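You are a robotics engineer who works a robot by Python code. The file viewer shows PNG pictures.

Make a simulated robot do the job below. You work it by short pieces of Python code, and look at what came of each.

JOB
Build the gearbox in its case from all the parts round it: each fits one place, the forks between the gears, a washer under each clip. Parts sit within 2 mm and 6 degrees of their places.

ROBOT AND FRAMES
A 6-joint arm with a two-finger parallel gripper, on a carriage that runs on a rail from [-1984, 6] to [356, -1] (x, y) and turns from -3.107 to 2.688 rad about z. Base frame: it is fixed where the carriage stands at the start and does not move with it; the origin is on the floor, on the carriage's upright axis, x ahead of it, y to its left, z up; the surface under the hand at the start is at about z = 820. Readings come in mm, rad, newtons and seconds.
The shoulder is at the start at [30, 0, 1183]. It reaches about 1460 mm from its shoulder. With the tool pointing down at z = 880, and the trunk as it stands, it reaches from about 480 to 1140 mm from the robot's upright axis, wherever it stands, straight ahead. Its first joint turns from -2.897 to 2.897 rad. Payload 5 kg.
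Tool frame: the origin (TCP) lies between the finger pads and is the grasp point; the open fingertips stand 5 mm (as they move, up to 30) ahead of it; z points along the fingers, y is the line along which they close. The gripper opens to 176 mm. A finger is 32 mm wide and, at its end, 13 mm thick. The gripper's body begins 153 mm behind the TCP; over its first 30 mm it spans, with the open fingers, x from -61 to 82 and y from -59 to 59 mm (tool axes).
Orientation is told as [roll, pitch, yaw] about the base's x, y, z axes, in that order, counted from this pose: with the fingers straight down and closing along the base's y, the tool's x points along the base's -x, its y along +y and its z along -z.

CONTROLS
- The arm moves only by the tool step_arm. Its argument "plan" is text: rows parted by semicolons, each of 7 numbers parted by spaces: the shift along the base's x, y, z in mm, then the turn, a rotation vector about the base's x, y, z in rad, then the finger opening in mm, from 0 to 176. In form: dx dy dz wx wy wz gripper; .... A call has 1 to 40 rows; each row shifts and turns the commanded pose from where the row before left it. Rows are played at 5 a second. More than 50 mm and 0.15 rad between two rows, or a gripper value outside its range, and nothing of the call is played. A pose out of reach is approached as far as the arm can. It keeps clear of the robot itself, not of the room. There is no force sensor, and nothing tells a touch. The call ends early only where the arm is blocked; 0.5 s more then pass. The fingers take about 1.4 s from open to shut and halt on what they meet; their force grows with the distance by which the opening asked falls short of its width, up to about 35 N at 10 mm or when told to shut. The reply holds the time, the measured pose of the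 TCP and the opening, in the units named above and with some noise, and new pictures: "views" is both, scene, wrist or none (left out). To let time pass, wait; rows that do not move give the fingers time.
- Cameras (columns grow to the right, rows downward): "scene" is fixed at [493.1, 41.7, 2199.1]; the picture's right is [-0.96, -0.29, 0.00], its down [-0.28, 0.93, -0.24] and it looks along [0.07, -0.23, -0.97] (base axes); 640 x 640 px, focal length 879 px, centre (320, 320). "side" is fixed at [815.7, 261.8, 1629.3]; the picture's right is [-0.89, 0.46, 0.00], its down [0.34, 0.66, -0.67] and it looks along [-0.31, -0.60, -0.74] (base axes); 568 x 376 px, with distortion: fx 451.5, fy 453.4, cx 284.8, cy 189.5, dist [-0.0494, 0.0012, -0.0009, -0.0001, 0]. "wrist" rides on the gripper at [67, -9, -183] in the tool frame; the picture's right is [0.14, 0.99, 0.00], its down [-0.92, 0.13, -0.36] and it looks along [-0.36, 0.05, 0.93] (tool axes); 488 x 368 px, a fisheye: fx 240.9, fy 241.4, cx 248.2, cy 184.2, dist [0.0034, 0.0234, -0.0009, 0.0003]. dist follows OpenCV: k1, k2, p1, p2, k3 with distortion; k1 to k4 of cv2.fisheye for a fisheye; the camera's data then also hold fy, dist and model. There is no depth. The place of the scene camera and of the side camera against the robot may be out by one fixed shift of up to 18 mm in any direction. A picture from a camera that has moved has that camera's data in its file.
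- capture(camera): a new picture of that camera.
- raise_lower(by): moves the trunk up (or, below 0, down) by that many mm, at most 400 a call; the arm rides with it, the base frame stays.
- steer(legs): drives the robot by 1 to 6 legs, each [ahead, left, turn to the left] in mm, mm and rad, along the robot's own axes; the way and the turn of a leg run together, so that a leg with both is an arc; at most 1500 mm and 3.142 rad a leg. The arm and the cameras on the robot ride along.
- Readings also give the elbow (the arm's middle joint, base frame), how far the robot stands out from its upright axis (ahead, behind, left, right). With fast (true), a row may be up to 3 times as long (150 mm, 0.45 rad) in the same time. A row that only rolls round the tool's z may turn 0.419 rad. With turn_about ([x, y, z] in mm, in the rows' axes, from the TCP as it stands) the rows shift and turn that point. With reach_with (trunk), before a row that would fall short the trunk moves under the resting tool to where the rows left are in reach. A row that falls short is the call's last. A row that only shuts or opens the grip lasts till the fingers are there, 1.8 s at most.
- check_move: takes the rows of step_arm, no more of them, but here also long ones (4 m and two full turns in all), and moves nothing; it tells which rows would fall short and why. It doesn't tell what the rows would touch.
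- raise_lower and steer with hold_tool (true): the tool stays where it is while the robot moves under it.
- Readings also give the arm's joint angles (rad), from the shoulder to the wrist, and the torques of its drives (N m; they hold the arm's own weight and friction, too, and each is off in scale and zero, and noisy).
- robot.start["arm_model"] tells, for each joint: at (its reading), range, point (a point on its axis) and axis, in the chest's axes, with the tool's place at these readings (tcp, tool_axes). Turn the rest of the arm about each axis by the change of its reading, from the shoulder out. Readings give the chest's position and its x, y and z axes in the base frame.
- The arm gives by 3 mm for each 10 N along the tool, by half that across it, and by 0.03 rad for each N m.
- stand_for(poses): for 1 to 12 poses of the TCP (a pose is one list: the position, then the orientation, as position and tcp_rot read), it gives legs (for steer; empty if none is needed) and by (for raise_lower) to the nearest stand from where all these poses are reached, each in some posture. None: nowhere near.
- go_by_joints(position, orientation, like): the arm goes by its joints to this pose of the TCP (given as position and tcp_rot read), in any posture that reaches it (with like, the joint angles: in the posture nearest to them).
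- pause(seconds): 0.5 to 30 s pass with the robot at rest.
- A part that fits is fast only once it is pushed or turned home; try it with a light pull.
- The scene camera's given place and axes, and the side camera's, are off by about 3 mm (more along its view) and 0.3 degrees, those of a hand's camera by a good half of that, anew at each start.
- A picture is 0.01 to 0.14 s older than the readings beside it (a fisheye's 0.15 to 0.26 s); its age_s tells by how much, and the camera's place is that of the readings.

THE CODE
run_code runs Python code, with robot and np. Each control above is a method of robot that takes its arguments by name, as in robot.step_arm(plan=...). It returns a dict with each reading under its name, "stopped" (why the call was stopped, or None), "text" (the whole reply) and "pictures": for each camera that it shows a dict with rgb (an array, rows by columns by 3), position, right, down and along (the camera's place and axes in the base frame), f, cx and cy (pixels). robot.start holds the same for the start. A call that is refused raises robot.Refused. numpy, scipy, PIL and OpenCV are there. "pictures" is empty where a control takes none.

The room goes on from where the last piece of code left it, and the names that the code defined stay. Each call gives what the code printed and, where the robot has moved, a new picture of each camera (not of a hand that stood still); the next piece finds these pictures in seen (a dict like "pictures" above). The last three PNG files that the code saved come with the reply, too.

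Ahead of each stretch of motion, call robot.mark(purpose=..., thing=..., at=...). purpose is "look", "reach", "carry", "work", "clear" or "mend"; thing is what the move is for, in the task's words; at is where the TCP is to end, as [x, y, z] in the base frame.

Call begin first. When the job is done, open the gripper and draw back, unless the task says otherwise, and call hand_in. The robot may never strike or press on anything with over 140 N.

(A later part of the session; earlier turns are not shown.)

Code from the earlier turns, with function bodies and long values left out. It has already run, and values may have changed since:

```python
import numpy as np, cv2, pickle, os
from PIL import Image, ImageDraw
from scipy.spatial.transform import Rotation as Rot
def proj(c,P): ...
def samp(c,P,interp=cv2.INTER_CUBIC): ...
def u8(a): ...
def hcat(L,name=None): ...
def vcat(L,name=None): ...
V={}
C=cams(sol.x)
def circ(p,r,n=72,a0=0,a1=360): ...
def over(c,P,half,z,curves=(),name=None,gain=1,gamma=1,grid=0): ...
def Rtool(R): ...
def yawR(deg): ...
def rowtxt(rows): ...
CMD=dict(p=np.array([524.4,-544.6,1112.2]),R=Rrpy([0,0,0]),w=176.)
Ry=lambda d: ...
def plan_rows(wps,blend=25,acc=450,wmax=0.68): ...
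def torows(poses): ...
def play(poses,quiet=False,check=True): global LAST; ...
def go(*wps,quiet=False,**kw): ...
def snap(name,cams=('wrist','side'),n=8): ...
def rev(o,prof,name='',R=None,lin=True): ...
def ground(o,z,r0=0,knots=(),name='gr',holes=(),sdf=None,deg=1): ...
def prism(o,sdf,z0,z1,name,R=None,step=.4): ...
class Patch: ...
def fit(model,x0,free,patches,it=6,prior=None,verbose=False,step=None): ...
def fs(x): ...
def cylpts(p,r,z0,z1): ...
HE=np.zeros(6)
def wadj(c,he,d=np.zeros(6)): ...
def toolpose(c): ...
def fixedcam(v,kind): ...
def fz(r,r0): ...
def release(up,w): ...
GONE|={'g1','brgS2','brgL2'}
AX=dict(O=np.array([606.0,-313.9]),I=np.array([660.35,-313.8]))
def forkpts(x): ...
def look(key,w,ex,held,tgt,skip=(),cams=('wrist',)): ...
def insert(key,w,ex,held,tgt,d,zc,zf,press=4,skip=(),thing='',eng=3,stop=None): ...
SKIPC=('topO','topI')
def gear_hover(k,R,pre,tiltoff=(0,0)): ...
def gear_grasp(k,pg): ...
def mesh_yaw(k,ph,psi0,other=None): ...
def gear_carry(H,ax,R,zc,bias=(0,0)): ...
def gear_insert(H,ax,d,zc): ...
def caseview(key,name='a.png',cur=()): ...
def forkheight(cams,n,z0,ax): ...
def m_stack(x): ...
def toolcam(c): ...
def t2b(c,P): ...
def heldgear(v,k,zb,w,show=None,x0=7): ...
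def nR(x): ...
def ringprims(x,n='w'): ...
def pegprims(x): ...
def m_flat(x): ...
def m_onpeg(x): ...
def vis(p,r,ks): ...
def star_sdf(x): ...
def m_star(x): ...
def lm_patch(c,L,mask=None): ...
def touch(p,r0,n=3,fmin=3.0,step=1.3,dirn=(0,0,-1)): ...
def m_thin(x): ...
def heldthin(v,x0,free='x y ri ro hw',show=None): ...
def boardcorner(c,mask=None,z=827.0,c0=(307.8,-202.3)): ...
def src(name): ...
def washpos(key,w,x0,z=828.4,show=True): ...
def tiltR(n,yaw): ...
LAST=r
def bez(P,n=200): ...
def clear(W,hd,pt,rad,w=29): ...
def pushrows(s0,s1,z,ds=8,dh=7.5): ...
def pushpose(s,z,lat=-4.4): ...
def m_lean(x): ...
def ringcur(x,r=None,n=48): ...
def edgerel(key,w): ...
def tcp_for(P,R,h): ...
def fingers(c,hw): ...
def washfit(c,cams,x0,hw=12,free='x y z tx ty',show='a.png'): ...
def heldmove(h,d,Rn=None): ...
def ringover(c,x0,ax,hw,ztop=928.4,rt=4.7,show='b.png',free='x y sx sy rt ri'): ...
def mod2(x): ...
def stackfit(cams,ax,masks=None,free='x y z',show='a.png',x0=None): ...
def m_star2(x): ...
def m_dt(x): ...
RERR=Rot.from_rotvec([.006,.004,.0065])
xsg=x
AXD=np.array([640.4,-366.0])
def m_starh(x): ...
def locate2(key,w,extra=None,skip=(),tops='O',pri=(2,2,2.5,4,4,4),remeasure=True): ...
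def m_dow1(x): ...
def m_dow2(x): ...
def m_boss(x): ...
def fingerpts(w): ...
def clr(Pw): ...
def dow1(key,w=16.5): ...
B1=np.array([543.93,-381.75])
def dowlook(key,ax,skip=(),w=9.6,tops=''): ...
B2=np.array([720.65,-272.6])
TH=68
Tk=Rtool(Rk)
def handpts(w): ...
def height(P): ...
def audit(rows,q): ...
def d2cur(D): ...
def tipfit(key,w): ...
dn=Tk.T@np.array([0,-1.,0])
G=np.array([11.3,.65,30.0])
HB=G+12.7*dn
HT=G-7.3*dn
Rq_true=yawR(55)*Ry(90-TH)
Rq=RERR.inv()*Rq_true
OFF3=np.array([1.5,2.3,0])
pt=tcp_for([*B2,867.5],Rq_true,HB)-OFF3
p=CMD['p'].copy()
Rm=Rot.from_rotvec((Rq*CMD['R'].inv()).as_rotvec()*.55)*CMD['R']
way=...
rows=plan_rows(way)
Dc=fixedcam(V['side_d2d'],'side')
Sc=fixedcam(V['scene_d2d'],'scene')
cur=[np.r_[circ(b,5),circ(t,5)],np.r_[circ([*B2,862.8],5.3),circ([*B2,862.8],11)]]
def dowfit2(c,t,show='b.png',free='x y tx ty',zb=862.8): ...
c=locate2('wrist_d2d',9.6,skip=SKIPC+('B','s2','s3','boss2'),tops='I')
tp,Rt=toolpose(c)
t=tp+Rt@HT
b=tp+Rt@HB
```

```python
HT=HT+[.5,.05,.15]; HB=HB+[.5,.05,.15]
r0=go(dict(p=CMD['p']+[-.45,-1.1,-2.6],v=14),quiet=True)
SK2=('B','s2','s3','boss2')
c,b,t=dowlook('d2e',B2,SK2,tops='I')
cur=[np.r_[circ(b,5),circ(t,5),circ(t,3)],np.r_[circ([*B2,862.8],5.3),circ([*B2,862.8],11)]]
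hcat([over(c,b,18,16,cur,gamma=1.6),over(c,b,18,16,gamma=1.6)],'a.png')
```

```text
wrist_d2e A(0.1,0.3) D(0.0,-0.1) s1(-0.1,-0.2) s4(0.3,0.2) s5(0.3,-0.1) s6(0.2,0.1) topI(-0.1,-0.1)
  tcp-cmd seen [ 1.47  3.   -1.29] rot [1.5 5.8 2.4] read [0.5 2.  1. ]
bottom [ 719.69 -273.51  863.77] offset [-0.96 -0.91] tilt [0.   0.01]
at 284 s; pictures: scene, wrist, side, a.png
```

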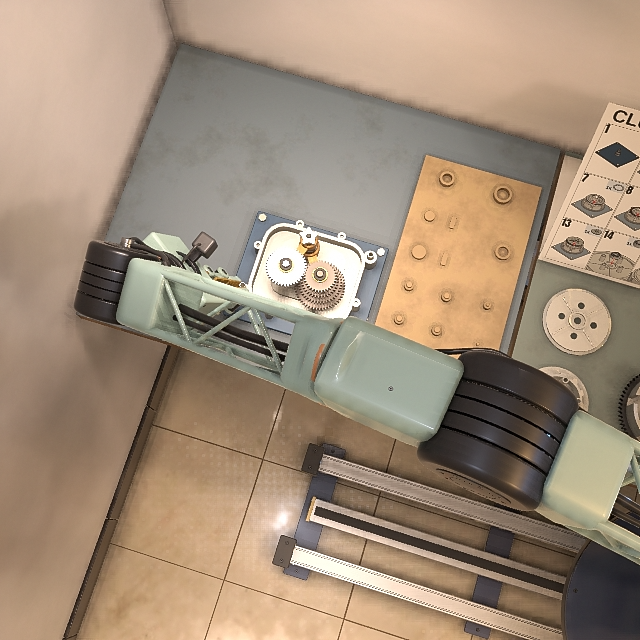

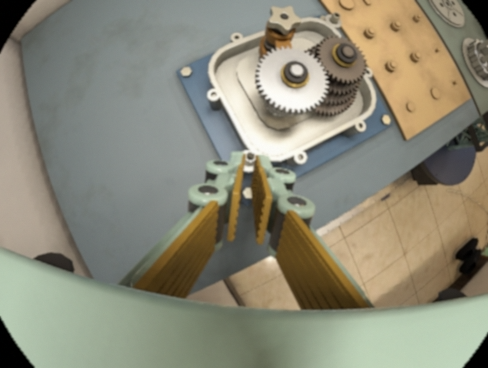

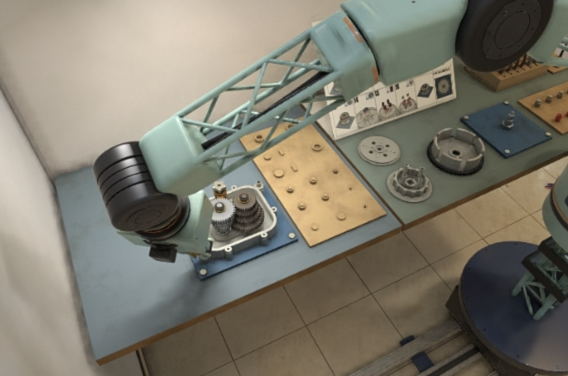

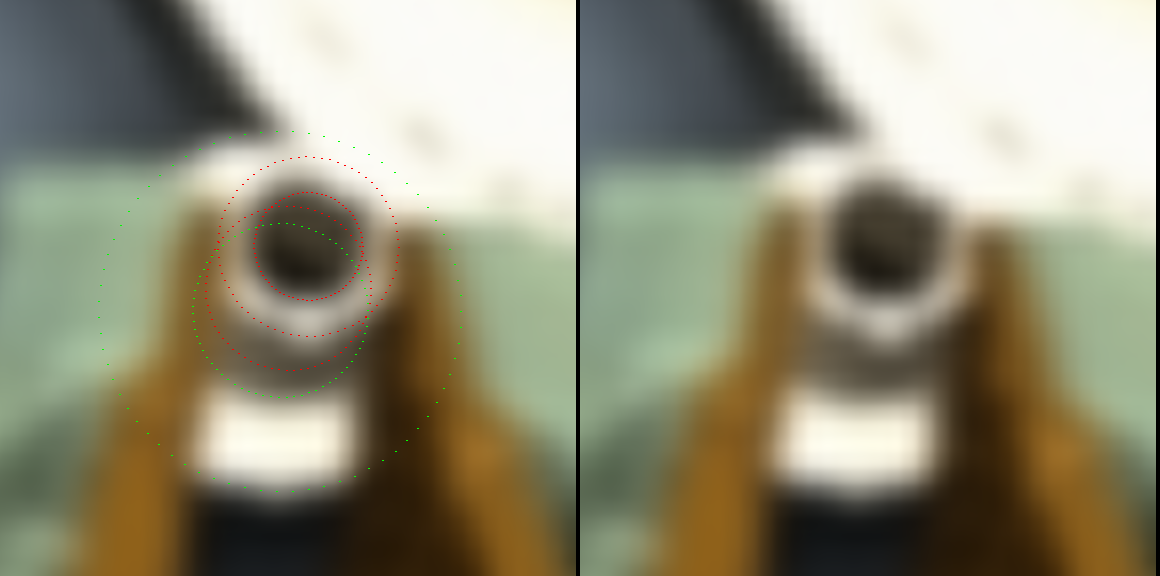

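```python
HT=HT+[.2,0,.05]; HB=HB+[.2,0,.05]; p=CMD['p'].copy()
r=go(dict(p=p+[.95,.95,0],v=10,b=.3),dict(p=p+[.95,.95,-4.0],v=12),quiet=True); print('force',fz(r,r0))
c,b,t=dowlook('d2f',B2,SK2,tops='I')
cur=[np.r_[circ(b,5),circ(t,5),circ(t,3)],np.r_[circ([*B2,862.8],5.3),circ([*B2,862.8],11)]]
hcat([over(c,b,18,16,cur,gamma=1.6),over(c,b,18,16,gamma=1.6)],'a.png')
```

```text
force 0.3113937136430892
wrist_d2f A(0.0,0.5) D(0.1,-0.1) s1(-0.1,-0.4) s4(0.3,0.1) s5(0.4,-0.1) s6(0.2,0.3) topI(-0.1,-0.1)
  tcp-cmd seen [2.22 3.22 0.26] rot [-1.5 14.3  1.6] read [ 2.7  2.2 -0.9]
bottom [ 720.96 -272.6   861.51] offset [ 0.31 -0.  ] tilt [0.01 0.01]
at 285 s; pictures: scene, wrist, side, a.png
```

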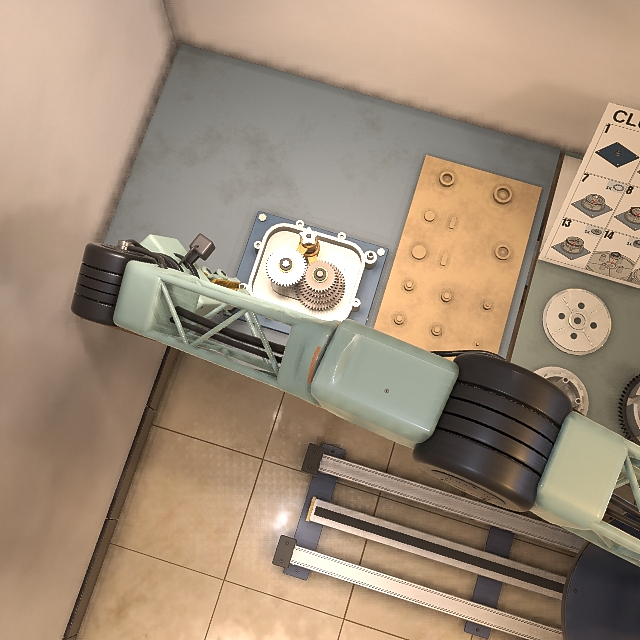

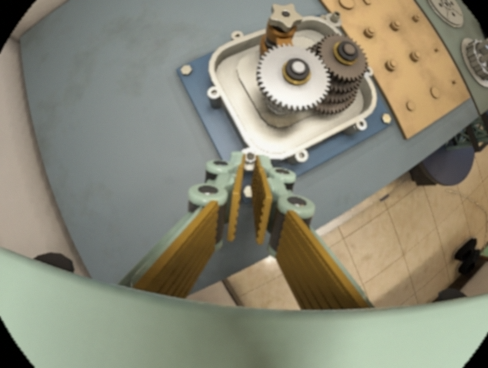

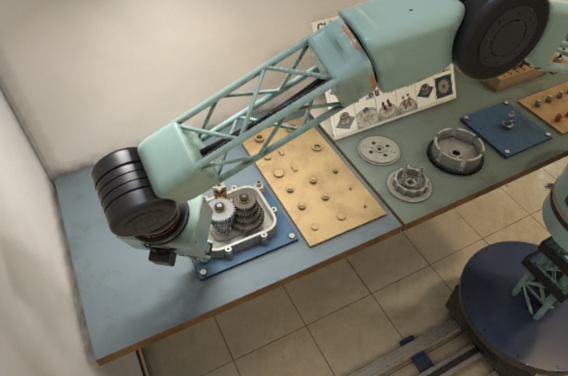

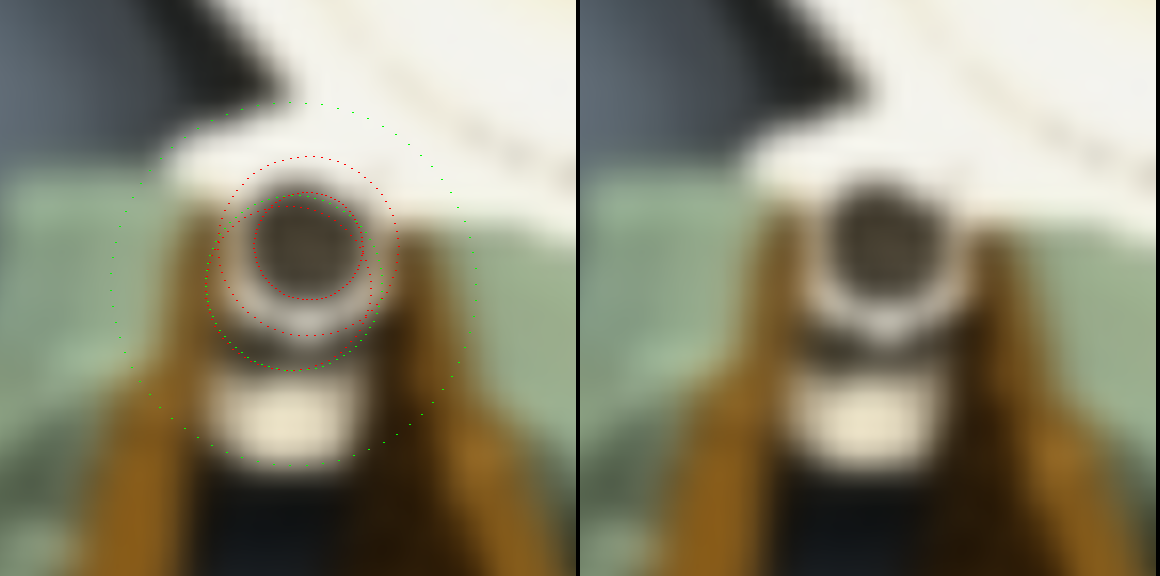

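```python
robot.mark(purpose="work",thing="second dowel",at=list(np.round(toolpose(c)[0]-[0,0,6.7],1)))
r=go(dict(p=CMD['p']+[-.2,0,-4.5],v=14),quiet=True); f=fz(r,r0); print('force',f,r['position'])
if f<6: r=go(dict(p=CMD['p']+[0,0,-5.5],v=14),quiet=True); print('force',fz(r,r0),r['position'])
c,b,t=dowlook('d2g',B2,SK2,tops='I'); tp,Rt=toolpose(c)
Pw=tp+fingerpts(9.6)@Rt.T; print('lowest finger point over the boss',Pw[np.hypot(*(Pw[:,:2]-B2).T)<11.3,2].min())
cur=[np.r_[circ(b,5),circ(t,5),circ(t,3)],np.r_[circ([*B2,862.8],5.3),circ([*B2,862.8],11)]]
hcat([over(c,b,18,16,cur,gamma=1.6),over(c,b,18,16,gamma=1.6)],'a.png')
```

```text
force 1.9923530240593548 [734.5, -256.5, 893.0]
force 10.458571609970068 [733.7, -254.9, 892.4]
wrist_d2g A(-0.1,0.0) D(0.0,-0.0) s1(-0.1,0.1) s4(0.3,-0.0) s5(0.3,-0.1) s6(0.3,0.3) topI(-0.1,-0.0)
  tcp-cmd seen [1.91 3.28 3.29] rot [-4.  11.5  2.9] read [1.3 2.7 5.2]
bottom [ 720.57 -272.65  854.55] offset [-0.08 -0.05] tilt [0.01 0.01]
lowest finger point over the boss 864.6888814379197
at 287 s; pictures: scene, wrist, side, a.png
```

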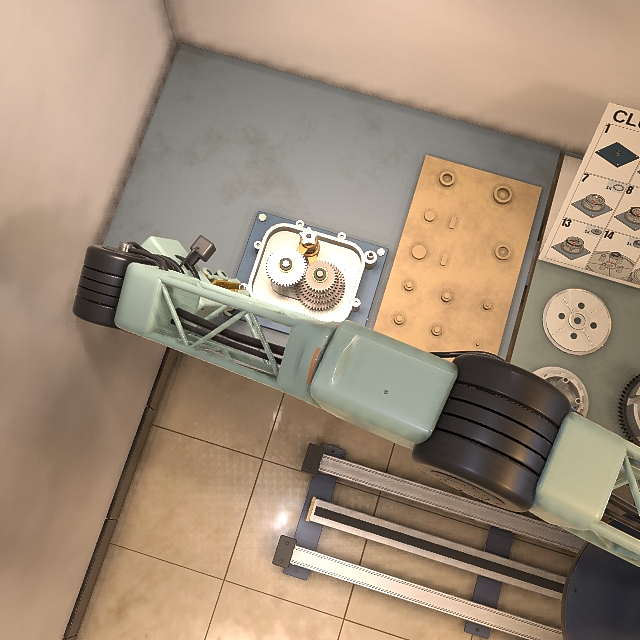

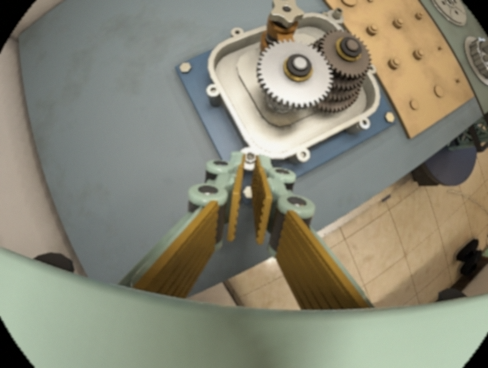

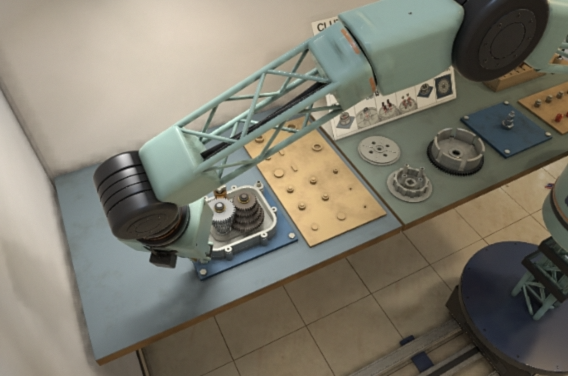

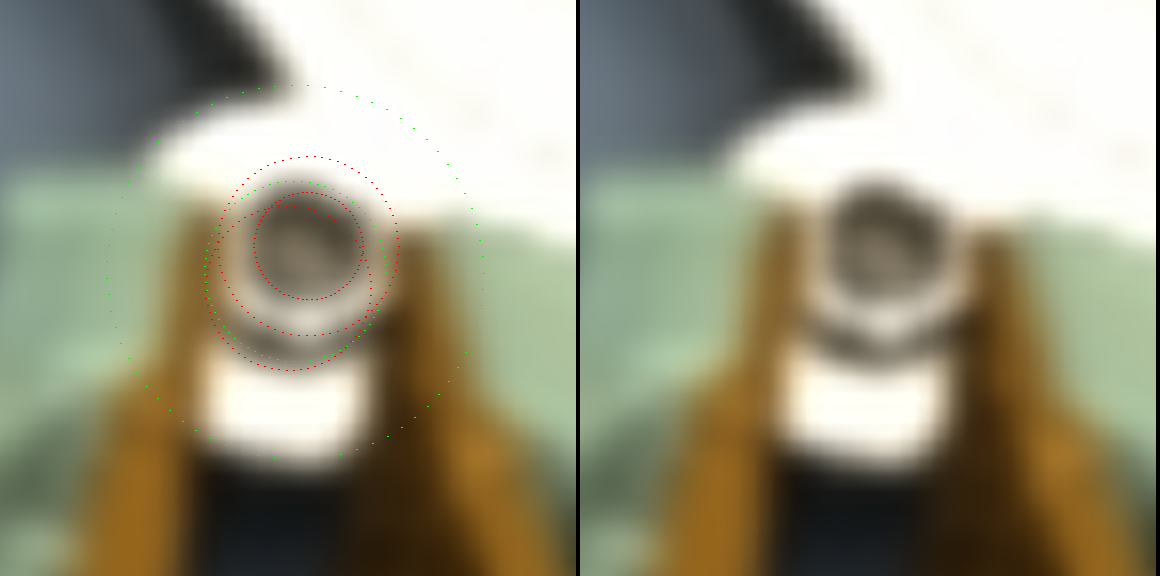

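```python
save=dict(CMD); CMD.update(p=CMD['p']+[0,0,4],w=22.); p=CMD['p'].copy()
pe=np.array([430,-215,1030.])
way=[dict(p=p+[4,6,45],v=100,b=18),dict(p=[660,-215,1005],R=yawR(55)*Ry(12),w=80,v=220,b=50),dict(p=pe,R=yawR(55),v=220)]
rows=plan_rows(way); CMD.update(save); q=audit(rows,np.array(LAST['joint angles']))
robot.mark(purpose="clear",thing="second dowel",at=list(pe))
release(4,22); GONE.add('boss2')
r=go(*way)
snap('end',('wrist','side','scene'))
Dc=fixedcam(V['side_end'],'side'); Sc=fixedcam(V['scene_end'],'scene')
hcat([over(Sc,[632,-328,870],85,4.2),over(Dc,[632,-328,870],70,5.2,gamma=.85)],'a.png')
Image.fromarray(u8(V['wrist_end']['rgb'])).resize((1220,920),Image.BICUBIC).save('b.png')
```

```text
[ 733. -257.  899.] 22.0 [ 0.14  1.21  0.    0.81 -0.36  1.32 -0.97] 0.0 clear 3 xmax 923
[ 735. -254.  917.] 22.0 [ 0.14  1.2   0.    0.8  -0.35  1.34 -0.98] 0.0 clear 21 xmax 924
[ 733. -251.  934.] 22.0 [ 0.14  1.17  0.    0.81 -0.35  1.34 -0.98] 0.0 clear 44 xmax 921
[ 719. -243.  952.] 80 [ 0.14  1.11  0.    0.91 -0.32  1.29 -0.98] 0.0 clear 90 xmax 900
[ 691. -230.  977.] 80 [ 0.15  1.01  0.    1.07 -0.27  1.2  -0.99] 0.0 clear 81 xmax 860
[ 659. -220.  997.] 80 [ 0.17  0.92  0.    1.22 -0.22  1.11 -1.01] 0.0 clear 104 xmax 816
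[ 622. -215. 1009.] 80 [ 0.18  0.85  0.    1.36 -0.19  1.02 -1.04] 0.0 clear 116 xmax 769
[ 581. -215. 1014.] 80 [ 0.2   0.78  0.    1.49 -0.16  0.93 -1.07] 0.0 clear 121 xmax 720
[ 540. -215. 1018.] 80 [ 0.23  0.72  0.    1.62 -0.12  0.85 -1.1 ] 0.0 clear 126 xmax 671
[ 499. -215. 1022.] 80 [ 0.25  0.66  0.    1.73 -0.08  0.78 -1.15] 0.0 clear 130 xmax 621
[ 461. -215. 1027.] 80 [ 0.28  0.61  0.    1.83 -0.04  0.71 -1.21] 0.0 clear 155 xmax 576
[ 438. -215. 1029.] 80 [ 0.3   0.58  0.    1.89 -0.01  0.68 -1.25] 0.0 clear 158 xmax 547
[ 430. -215. 1030.] 80 [ 0.31  0.57  0.    1.9   0.    0.67 -1.27] 0.0 clear 158 xmax 538
t 290.8 cmd [ 430. -215. 1030.] err [ 0.3  1.3 -0.9] rot(mrad) [-2.  2.  9.] w 79.7 tq [-3.55, -60.31, 0.1, -15.84, 0.22, 0.04, 0.07] chest z 1183.2
at 291 s; pictures: scene, wrist, side, a.png, b.png
```

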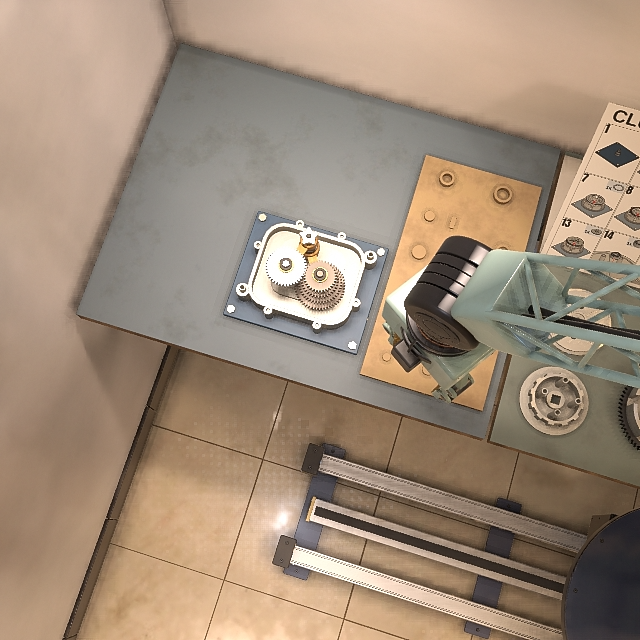

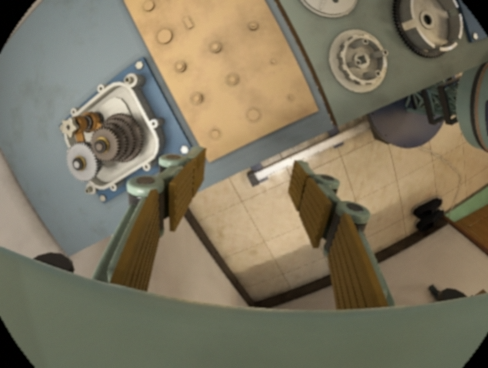

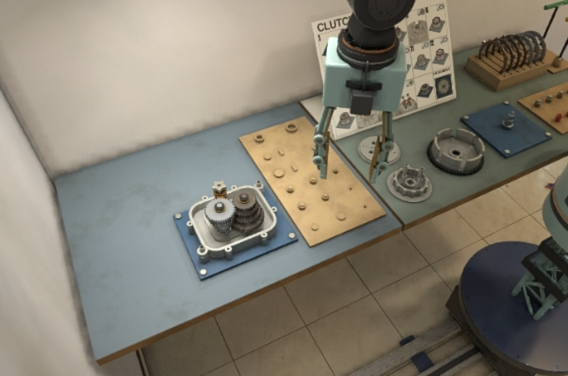

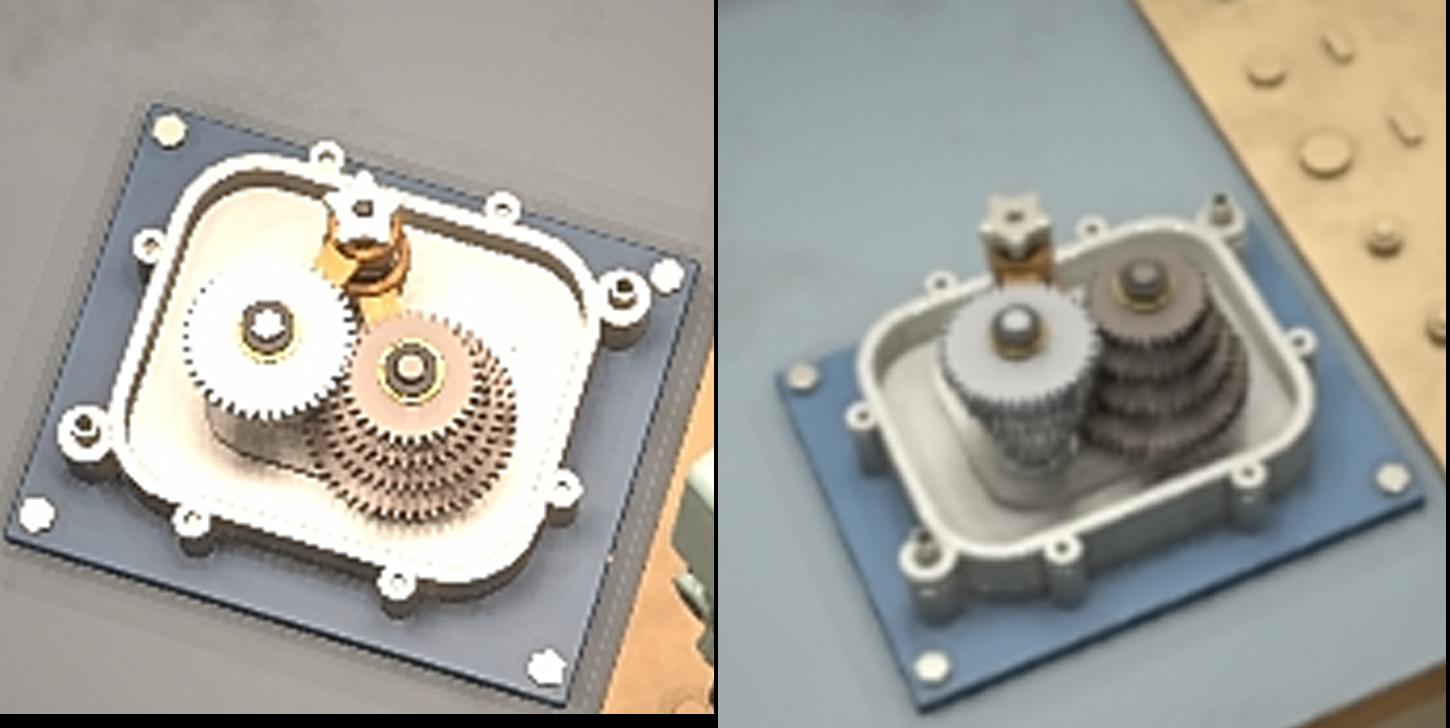

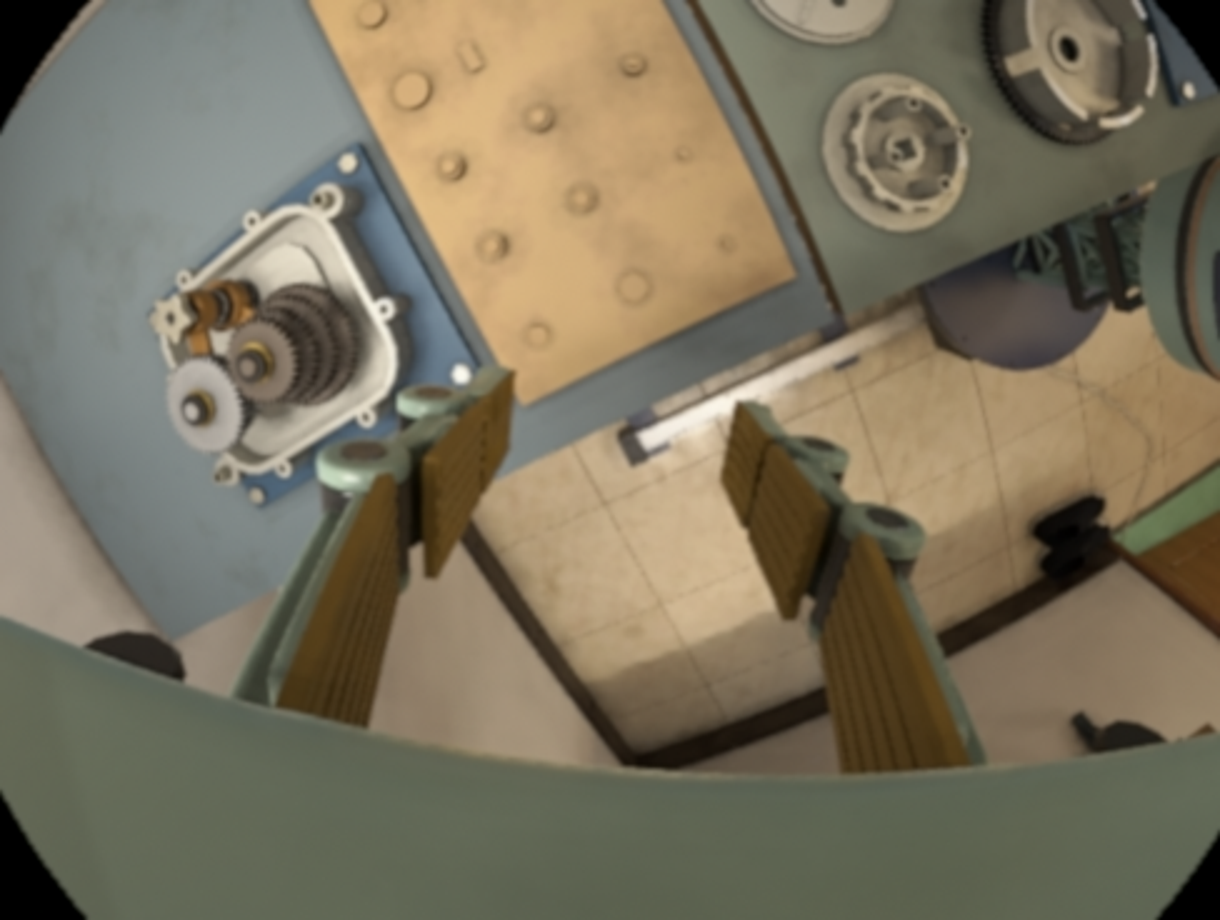

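```python
ce=locate2('wrist_end',80,skip=SKIPC,tops='')
cams=[C[k] for k in('wrist_d2d','wrist_d2e','wrist_d2g','wrist_d1a','wrist_d1e','wrist_end')]+[Dc]
def m_st(x):
    o=np.array([x['x'],x['y'],x['z']]); R=nR(x)
    return prism(o,star_sdf(x),-x['h'],0,'s',R=R)+rev(o,[(0,-.5),(x['ri']-.05,-.5),(x['ri']-.05,0)],'hole',R=R)+rev([640.4,-366,917.5],[(9.7,0),(9.7,-12),(15,-12),(15,-20)],'dr')+ground(o,863,0,[],deg=2)
use=[cams[0],cams[1],cams[4],cams[5],Dc]
x=dict(xsg,x=640.4,y=-366,z=925,tx=0,ty=0,an=-.65)
for k in range(2):
    Ps=[Patch(k_,cylpts([640.4,-366],16.5,918,925),pad=1) for k_ in use]; x=fit(m_st,x,'x y z tx ty an',Ps,it=6)
print('star',fs(x)); I1=vcat([P.show(max(2,int(170/P.wd))) for P in Ps])
Is=[]
for k in 'OI':
    def mod(x): return ringprims(x)+rev([x['sx'],x['sy'],x['sz']],[(0,0),(4.8,0),(4.8,-9)],'top')+rev([x['wx'],x['wy'],x['wz']],[(5,0),(11.9,0),(11.9,-1.5)],'wa')+ground(AX[k],915,0,[(11,4)],deg=1)
    y=dict(x=AX[k][0],y=AX[k][1],z=924,h=3,ri=5.9,ro=9.9,sx=AX[k][0],sy=AX[k][1],sz=928.4,wx=AX[k][0],wy=AX[k][1],wz=920.3,tx=0,ty=0)
    use=[cams[0],cams[2],cams[5],C['wrist_sd'] if k=='O' else C['wrist_c1d'],Dc]
    for i in range(2):
        Ps=[Patch(k_,np.r_[circ([*AX[k],928.4],6),circ([*AX[k],920.3],13)],pad=1) for k_ in use]; y=fit(mod,y,'x y z h tx ty sx sy sz wx wy wz',Ps,it=6)
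    print(k,fs(y)); Is.append(vcat([P.show(max(2,int(150/P.wd)),gamma=.8) for P in Ps]))
hcat([I1]+Is,'a.png')
for nm,B in(('dowel1',B1),('dowel2',B2)):
    mod=lambda x:rev([x['x'],x['y'],x['z']],[(2.9,-15),(2.9,0),(5,0),(5,-15)],'d')+rev([*B,862.8],[(0,0),(11,0),(11,-30)],'b')+ground(B,828.4,0,[],deg=1)
    Ps=[Patch(k_,np.r_[circ([*B,875],6),circ([*B,862.8],8)],pad=1) for k_ in(ce,Dc,Sc)]; y=fit(mod,dict(x=B[0],y=B[1],z=874.8),'x y z',Ps,it=8); print(nm,fs(y),'hole',B)
hcat([over(C['wrist_d1a'],[640,-345,905],42,8,gamma=.7).rotate(180),over(wadj(V['wrist_d2b'],HE),[630,-314,895],42,8,gamma=.6).rotate(180)],'b.png')
```

```text
wrist_end A(1.7,2.6) B(-0.9,0.4) C(-0.1,-0.4) s1(0.0,0.1) s2(0.0,-0.1) s3(0.2,-0.6) s5(0.6,-0.3) s6(7.2,-2.8)
  tcp-cmd seen [ 0.81  3.34 -2.79] rot [-3.7  2.6  9.3] read [ 0.3  1.3 -0.9]
star x=640.15(0.04) y=-366.16(0.04) z=925.50(0.05) tx=-0.07(0.05) ty=0.08(0.05) an=-0.35(0.04) rms[11.3, 11.5, 8.2, 12.7, 8.9]
O x=606.09(0.05) y=-313.62(0.03) z=924.56(0.09) h=2.82(0.14) tx=-0.26(0.08) ty=0.22(0.09) sx=606.34(0.09) sy=-313.56(0.06) sz=927.01(0.12) wx=606.14(0.07) wy=-314.13(0.05) wz=918.47(0.10) rms[4.2, 4.9, 2.8, 7.3, 3.9]
I x=660.25(0.04) y=-313.99(0.04) z=924.58(0.07) h=2.39(0.19) tx=0.13(0.08) ty=0.00(0.08) sx=660.30(0.05) sy=-313.76(0.04) sz=927.94(0.08) wx=659.67(0.07) wy=-313.85(0.06) wz=918.53(0.13) rms[6.7, 7.9, 3.9, 7.2, 5.5]
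dowel1 x=543.49(0.09) y=-381.48(0.10) z=873.97(0.27) rms[9.0, 10.7, 27.9] hole [ 543.93 -381.75]
dowel2 x=720.38(0.12) y=-272.33(0.10) z=873.14(0.32) rms[4.2, 21.8, 33.7] hole [ 720.65 -272.6 ]
at 291 s; pictures: a.png, b.png
```

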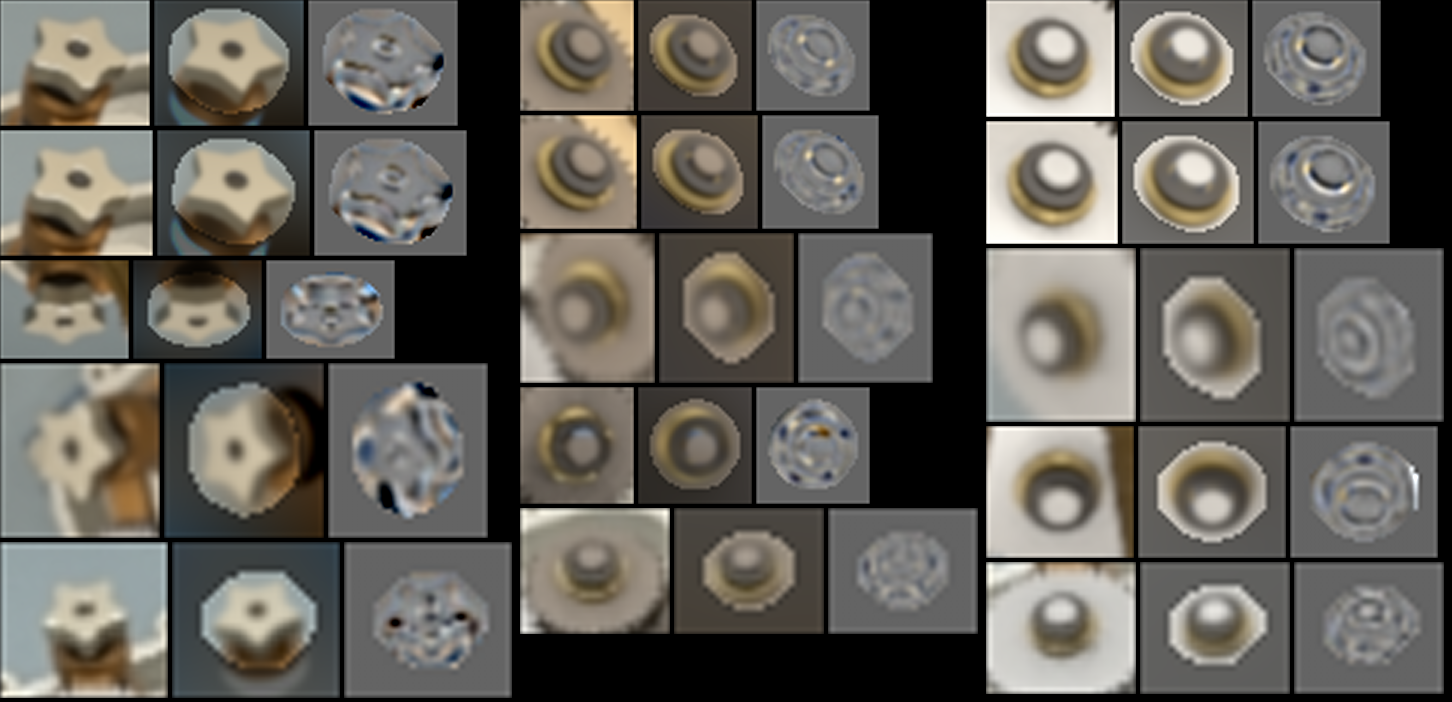

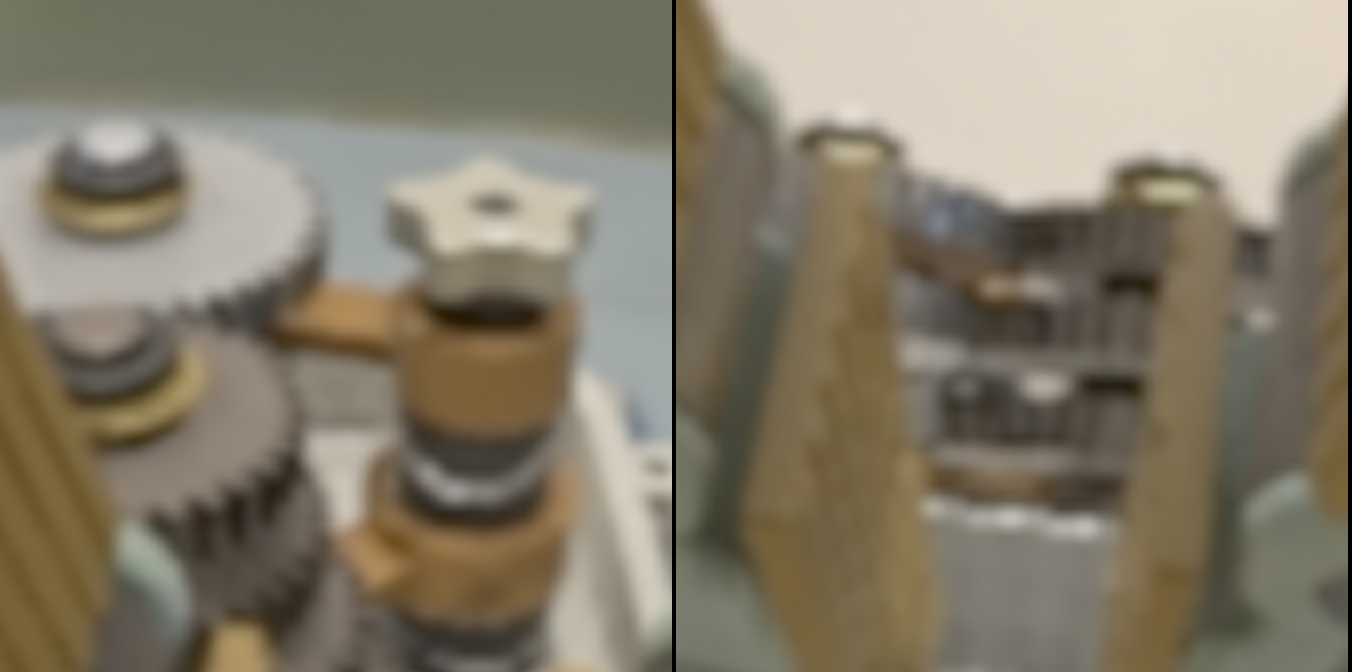

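```python
low=[k for k in C if k.startswith('wrist_d1') or k.startswith('wrist_d2')]+['wrist_end']
for k in low:
    c_=C[k]; v=c_['position']-np.r_[AX['I'],922]; v2=c_['position']-np.r_[AX['O'],922]
    print(k,'elev I',round(np.degrees(np.arcsin(v[2]/np.linalg.norm(v)))),round(np.linalg.norm(v)),np.round(proj(c_,np.r_[AX['I'],922])),'elev O',round(np.degrees(np.arcsin(v2[2]/np.linalg.norm(v2)))),round(np.linalg.norm(v2)),np.round(proj(c_,np.r_[AX['O'],922])))
def sideview(c,P,half=16,ppm=12,gamma=.7):
    """resample the picture on an upright plane through P that faces the camera"""
    v=c['position']-P; n=v/np.linalg.norm(v); ex=np.cross([0,0,1],n); ex/=np.linalg.norm(ex); ey=np.cross(n,ex)
    g=(np.arange(2*half*ppm)+.5)/ppm-half; X,Y=np.meshgrid(g,-g); o=samp(c,P+X[...,None]*ex+Y[...,None]*ey)
    return Image.fromarray(u8(255*(np.clip(o,0,255)/255)**gamma))
r1_=hcat([sideview(C[k],np.r_[AX['I'],922]) for k in('wrist_d1a','wrist_d1b','wrist_d2d','wrist_d2g')])
r2_=hcat([sideview(C[k],np.r_[AX['O'],922]) for k in('wrist_d1a','wrist_d1b','wrist_d2d','wrist_d2g')])
r3_=hcat([sideview(wadj(V[k],HE),np.r_[AX[a],922],gamma=.5) for k in('wrist_d2a','wrist_d2b') for a in 'IO'])
vcat([r1_,r2_,r3_],'a.png')
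```

```text
wrist_d1a elev I 26 292 [281. 301.] elev O 32 244 [283. 277.]
wrist_d1b elev I 24 279 [282. 310.] elev O 30 231 [284. 287.]
wrist_d1c elev I 23 274 [285. 316.] elev O 28 225 [287. 293.]
wrist_d1d elev I 22 274 [284. 318.] elev O 27 224 [287. 296.]
wrist_d1e elev I 29 287 [311. 284.] elev O 35 242 [317. 256.]
wrist_d1f elev I 29 288 [312. 286.] elev O 35 242 [318. 258.]
wrist_d1g elev I 28 285 [313. 288.] elev O 34 239 [320. 261.]
wrist_d1h elev I 27 283 [313. 292.] elev O 33 237 [320. 265.]
wrist_d2d elev I 59 205 [294.  72.] elev O 49 233 [344.  53.]
wrist_d2e elev I 59 201 [295.  73.] elev O 49 229 [345.  53.]
wrist_d2f elev I 58 201 [296.  70.] elev O 48 230 [347.  51.]
wrist_d2g elev I 57 195 [298.  66.] elev O 47 224 [350.  47.]
wrist_end elev I 48 391 [ 78. 164.] elev O 54 357 [101. 146.]
at 291 s; pictures: a.png
```

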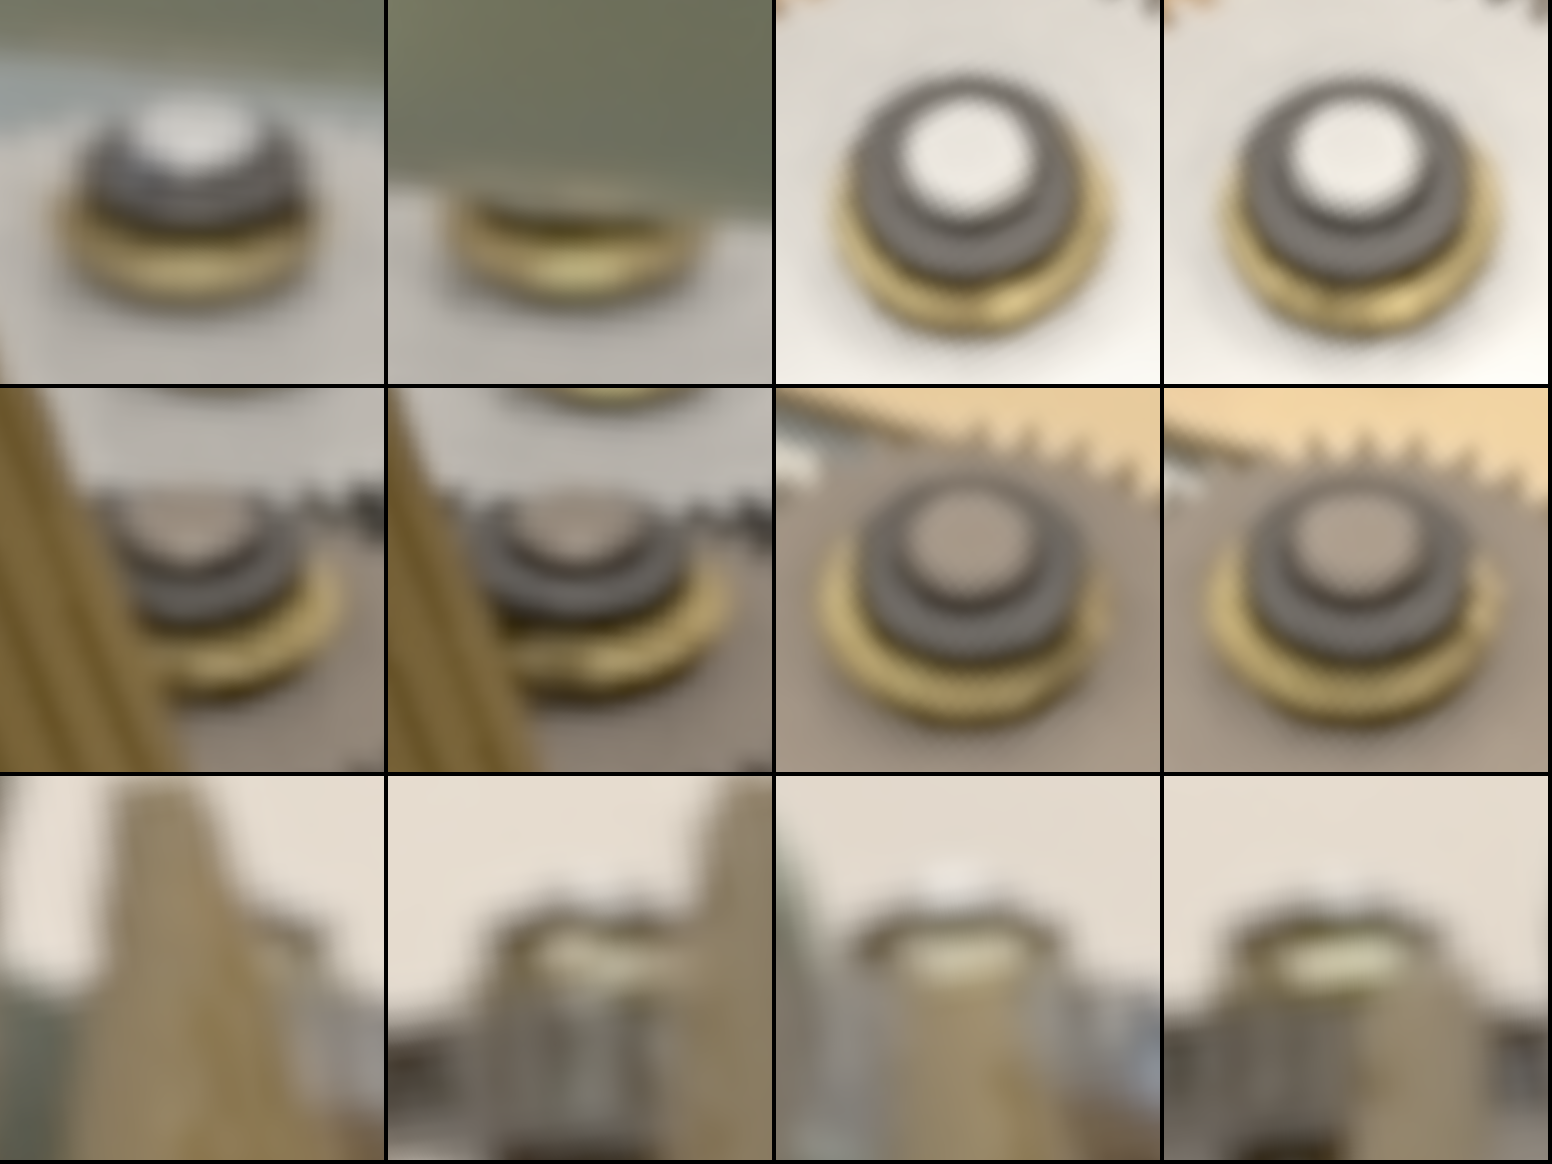

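```python
print([k for k in V if k.startswith('wrist')])
cand=[]
for k in C:
    if not k.startswith('wrist'): continue
    c_=C[k]
    for a in 'OI':
        P=np.r_[AX[a],922]; v=c_['position']-P; u=proj(c_,P); m=V[k].get('mask')
        if 8<u[0]<480 and 8<u[1]<360 and (m is None or m[int(u[1]),int(u[0])]):
            cand.append((k,a,round(np.degrees(np.arcsin(v[2]/np.linalg.norm(v)))),round(np.linalg.norm(v))))
print([x for x in cand if x[2]<62])
```

```text
['wrist0', 'wrist1', 'wrist_bL0', 'wrist_bL1', 'wrist_bL2', 'wrist_bL3', 'wrist_bL4', 'wrist_bL5', 'wrist_bS0', 'wrist_bS1', 'wrist_bS2', 'wrist_bS3', 'wrist_in0', 'wrist_in1', 'wrist_in2', 'wrist_in3', 'wrist_out0', 'wrist_out1', 'wrist_out2', 'wrist_out3', 'wrist_g1a', 'wrist_g1b', 'wrist_g1c', 'wrist_g1d', 'wrist_dr0', 'wrist_dr1', 'wrist_dr2', 'wrist_dr3', 'wrist_dr4', 'wrist_fL0', 'wrist_fL1', 'wrist_fL2', 'wrist_fL3_a', 'wrist_fL3_b', 'wrist_g7a', 'wrist_g7b', 'wrist_g7c', 'wrist_g7d', 'wrist_g7e_b', 'wrist_g2a', 'wrist_g2b', 'wrist_g2c', 'wrist_g2d', 'wrist_g2e_a', 'wrist_g2e_b', 'wrist_g5a', 'wrist_g5b', 'wrist_g5c', 'wrist_g5e_b', 'wrist_fS0', 'wrist_fS1', 'wrist_fS2', 'wrist_fS3_a', 'wrist_fS3_b', 'wrist_g4a', 'wrist_g4b', 'wrist_g4c', 'wrist_g4d', 'wrist_g4e_b', 'wrist_g3a', 'wrist_g3b', 'wrist_g3c', 'wrist_g3d', 'wrist_g3e_b', 'wrist_g6a', 'wrist_g6b', 'wrist_g6c', 'wrist_g6d', 'wrist_g6e_a', 'wrist_g6e_b', 'wrist_w1a', 'wrist_w1b', 'wrist_w1c', 'wrist_w1d', 'wrist_w1e', 'wrist_w1f', 'wrist_w1g', 'wrist_w1h', 'wrist_n0', 'wrist_w1i', 'wrist_w1j', 'wrist_w1k', 'wrist_w1l', 'wrist_w1m', 'wrist_w1n', 'wrist_w1o', 'wrist_w1p', 'wrist_w1q', 'wrist_w1r', 'wrist_w1s', 'wrist_w1t', 'wrist_w1u', 'wrist_w1v', 'wrist_w1w', 'wrist_w2a', 'wrist_w2b', 'wrist_w2c', 'wrist_w2d', 'wrist_w2e', 'wrist_w2f', 'wrist_c2a',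 'wrist_c2b', 'wrist_c2c', 'wrist_c2d', 'wrist_c2e', 'wrist_c2f', 'wrist_c2g', 'wrist_c2h', 'wrist_c2i', 'wrist_c1a', 'wrist_c1b', 'wrist_c1c', 'wrist_c1d', 'wrist_c1e', 'wrist_c1f', 'wrist_c1g', 'wrist_c1h', 'wrist_c1i', 'wrist_c1j', 'wrist_c1k', 'wrist_c1l', 'wrist_c1m', 'wrist_c1n', 'wrist_sa', 'wrist_sb', 'wrist_sc', 'wrist_sd', 'wrist_sd2', 'wrist_se', 'wrist_sf', 'wrist_sg', 'wrist_sh', 'wrist_si', 'wrist_sj', 'wrist_d1a', 'wrist_d1b', 'wrist_d1c', 'wrist_d1d', 'wrist_d1e', 'wrist_d1f', 'wrist_d1g', 'wrist_d1h', 'wrist_d2a', 'wrist_d2b', 'wrist_d2c', 'wrist_d2d', 'wrist_d2e', 'wrist_d2f', 'wrist_d2g', 'wrist_end']
[('wrist0', 'O', 53, 467), ('wrist0', 'I', 50, 487), ('wrist1', 'O', 48, 504), ('wrist1', 'I', 44, 532), ('wrist_bL0', 'O', 26, 341), ('wrist_bL0', 'I', 23, 384), ('wrist_bL2', 'O', 58, 220), ('wrist_g1c', 'I', 54, 208), ('wrist_g1d', 'I', 52, 197), ('wrist_g2a', 'I', 48, 193), ('wrist_g2c', 'I', 60, 238), ('wrist_g2d', 'I', 56, 221), ('wrist_g2e_a', 'I', 57, 220), ('wrist_g2e_b', 'I', 54, 206), ('wrist_g4a', 'I', 43, 211), ('wrist_g4c', 'I', 60, 250), ('wrist_g4d', 'I', 58, 234), ('wrist_g4e_b', 'I', 56, 218), ('wrist_g6c', 'I', 57, 264), ('wrist_g6d', 'I', 56, 251), ('wrist_g6e_a', 'I', 56, 251), ('wrist_g6e_b', 'I', 54, 238), ('wrist_w1u', 'O', 55, 229), ('wrist_w1u', 'I', 54, 233), ('wrist_w1v', 'O', 52, 224), ('wrist_w1v', 'I', 50, 228), ('wrist_w1w', 'O', 51, 221), ('wrist_w1w', 'I', 49, 225), ('wrist_c1d', 'I', 60, 256), ('wrist_c1e', 'I', 60, 253), ('wrist_c1f', 'I', 59, 251), ('wrist_c1g', 'I', 59, 250), ('wrist_c1h', 'I', 58, 247), ('wrist_c1i', 'I', 58, 247), ('wrist_c1j', 'I', 59, 254), ('wrist_c1k', 'I', 60, 248), ('wrist_c1l', 'I', 60, 249), ('wrist_c1m', 'I', 59, 248), ('wrist_c1n', 'I', 59, 248), ('wrist_d1a', 'I', 26, 292), ('wrist_d2d',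 'O', 49, 233), ('wrist_d2d', 'I', 59, 205), ('wrist_d2e', 'O', 49, 229), ('wrist_d2e', 'I', 59, 201), ('wrist_d2f', 'O', 48, 230), ('wrist_d2f', 'I', 58, 201), ('wrist_d2g', 'O', 47, 224), ('wrist_d2g', 'I', 57, 195), ('wrist_end', 'O', 54, 357), ('wrist_end', 'I', 48, 391)]
at 291 s; pictures: none, as the robot has not moved
```

```python
def sv(k,a,z=920,half=16,gamma=.75,rings=()):
    c_=C[k] if k in C else wadj(V[k],HE); P=np.r_[AX[a],z]; I=sideview(c_,P,half,12,gamma); d=ImageDraw.Draw(I)
    v=c_['position']-P; n=v/np.linalg.norm(v); d.text((4,4),'%s %s e%d'%(k[6:],a,np.degrees(np.arcsin(n[2]))),fill=(255,0,0)); return I
vcat([hcat([sv(k,'I') for k in('wrist_g1c','wrist_g1d','wrist_g2a','wrist_g4a')]),hcat([sv(k,'I') for k in('wrist_g4e_b','wrist_g6c','wrist_w1u','wrist_w1w')]),hcat([sv('wrist_w2d','O'),sv('wrist_c2d','O'),sv('wrist_c1d','I'),sv('wrist_d2d','I')])],'a.png')
vcat([hcat([Image.fromarray(u8(V[k]['rgb'])).resize((732,552),Image.BICUBIC) for k in kk]) for kk in(('wrist_in0','wrist_in2'),('wrist_out0','wrist_out2'))],'b.png')
```

```text
at 291 s; pictures: a.png, b.png
```

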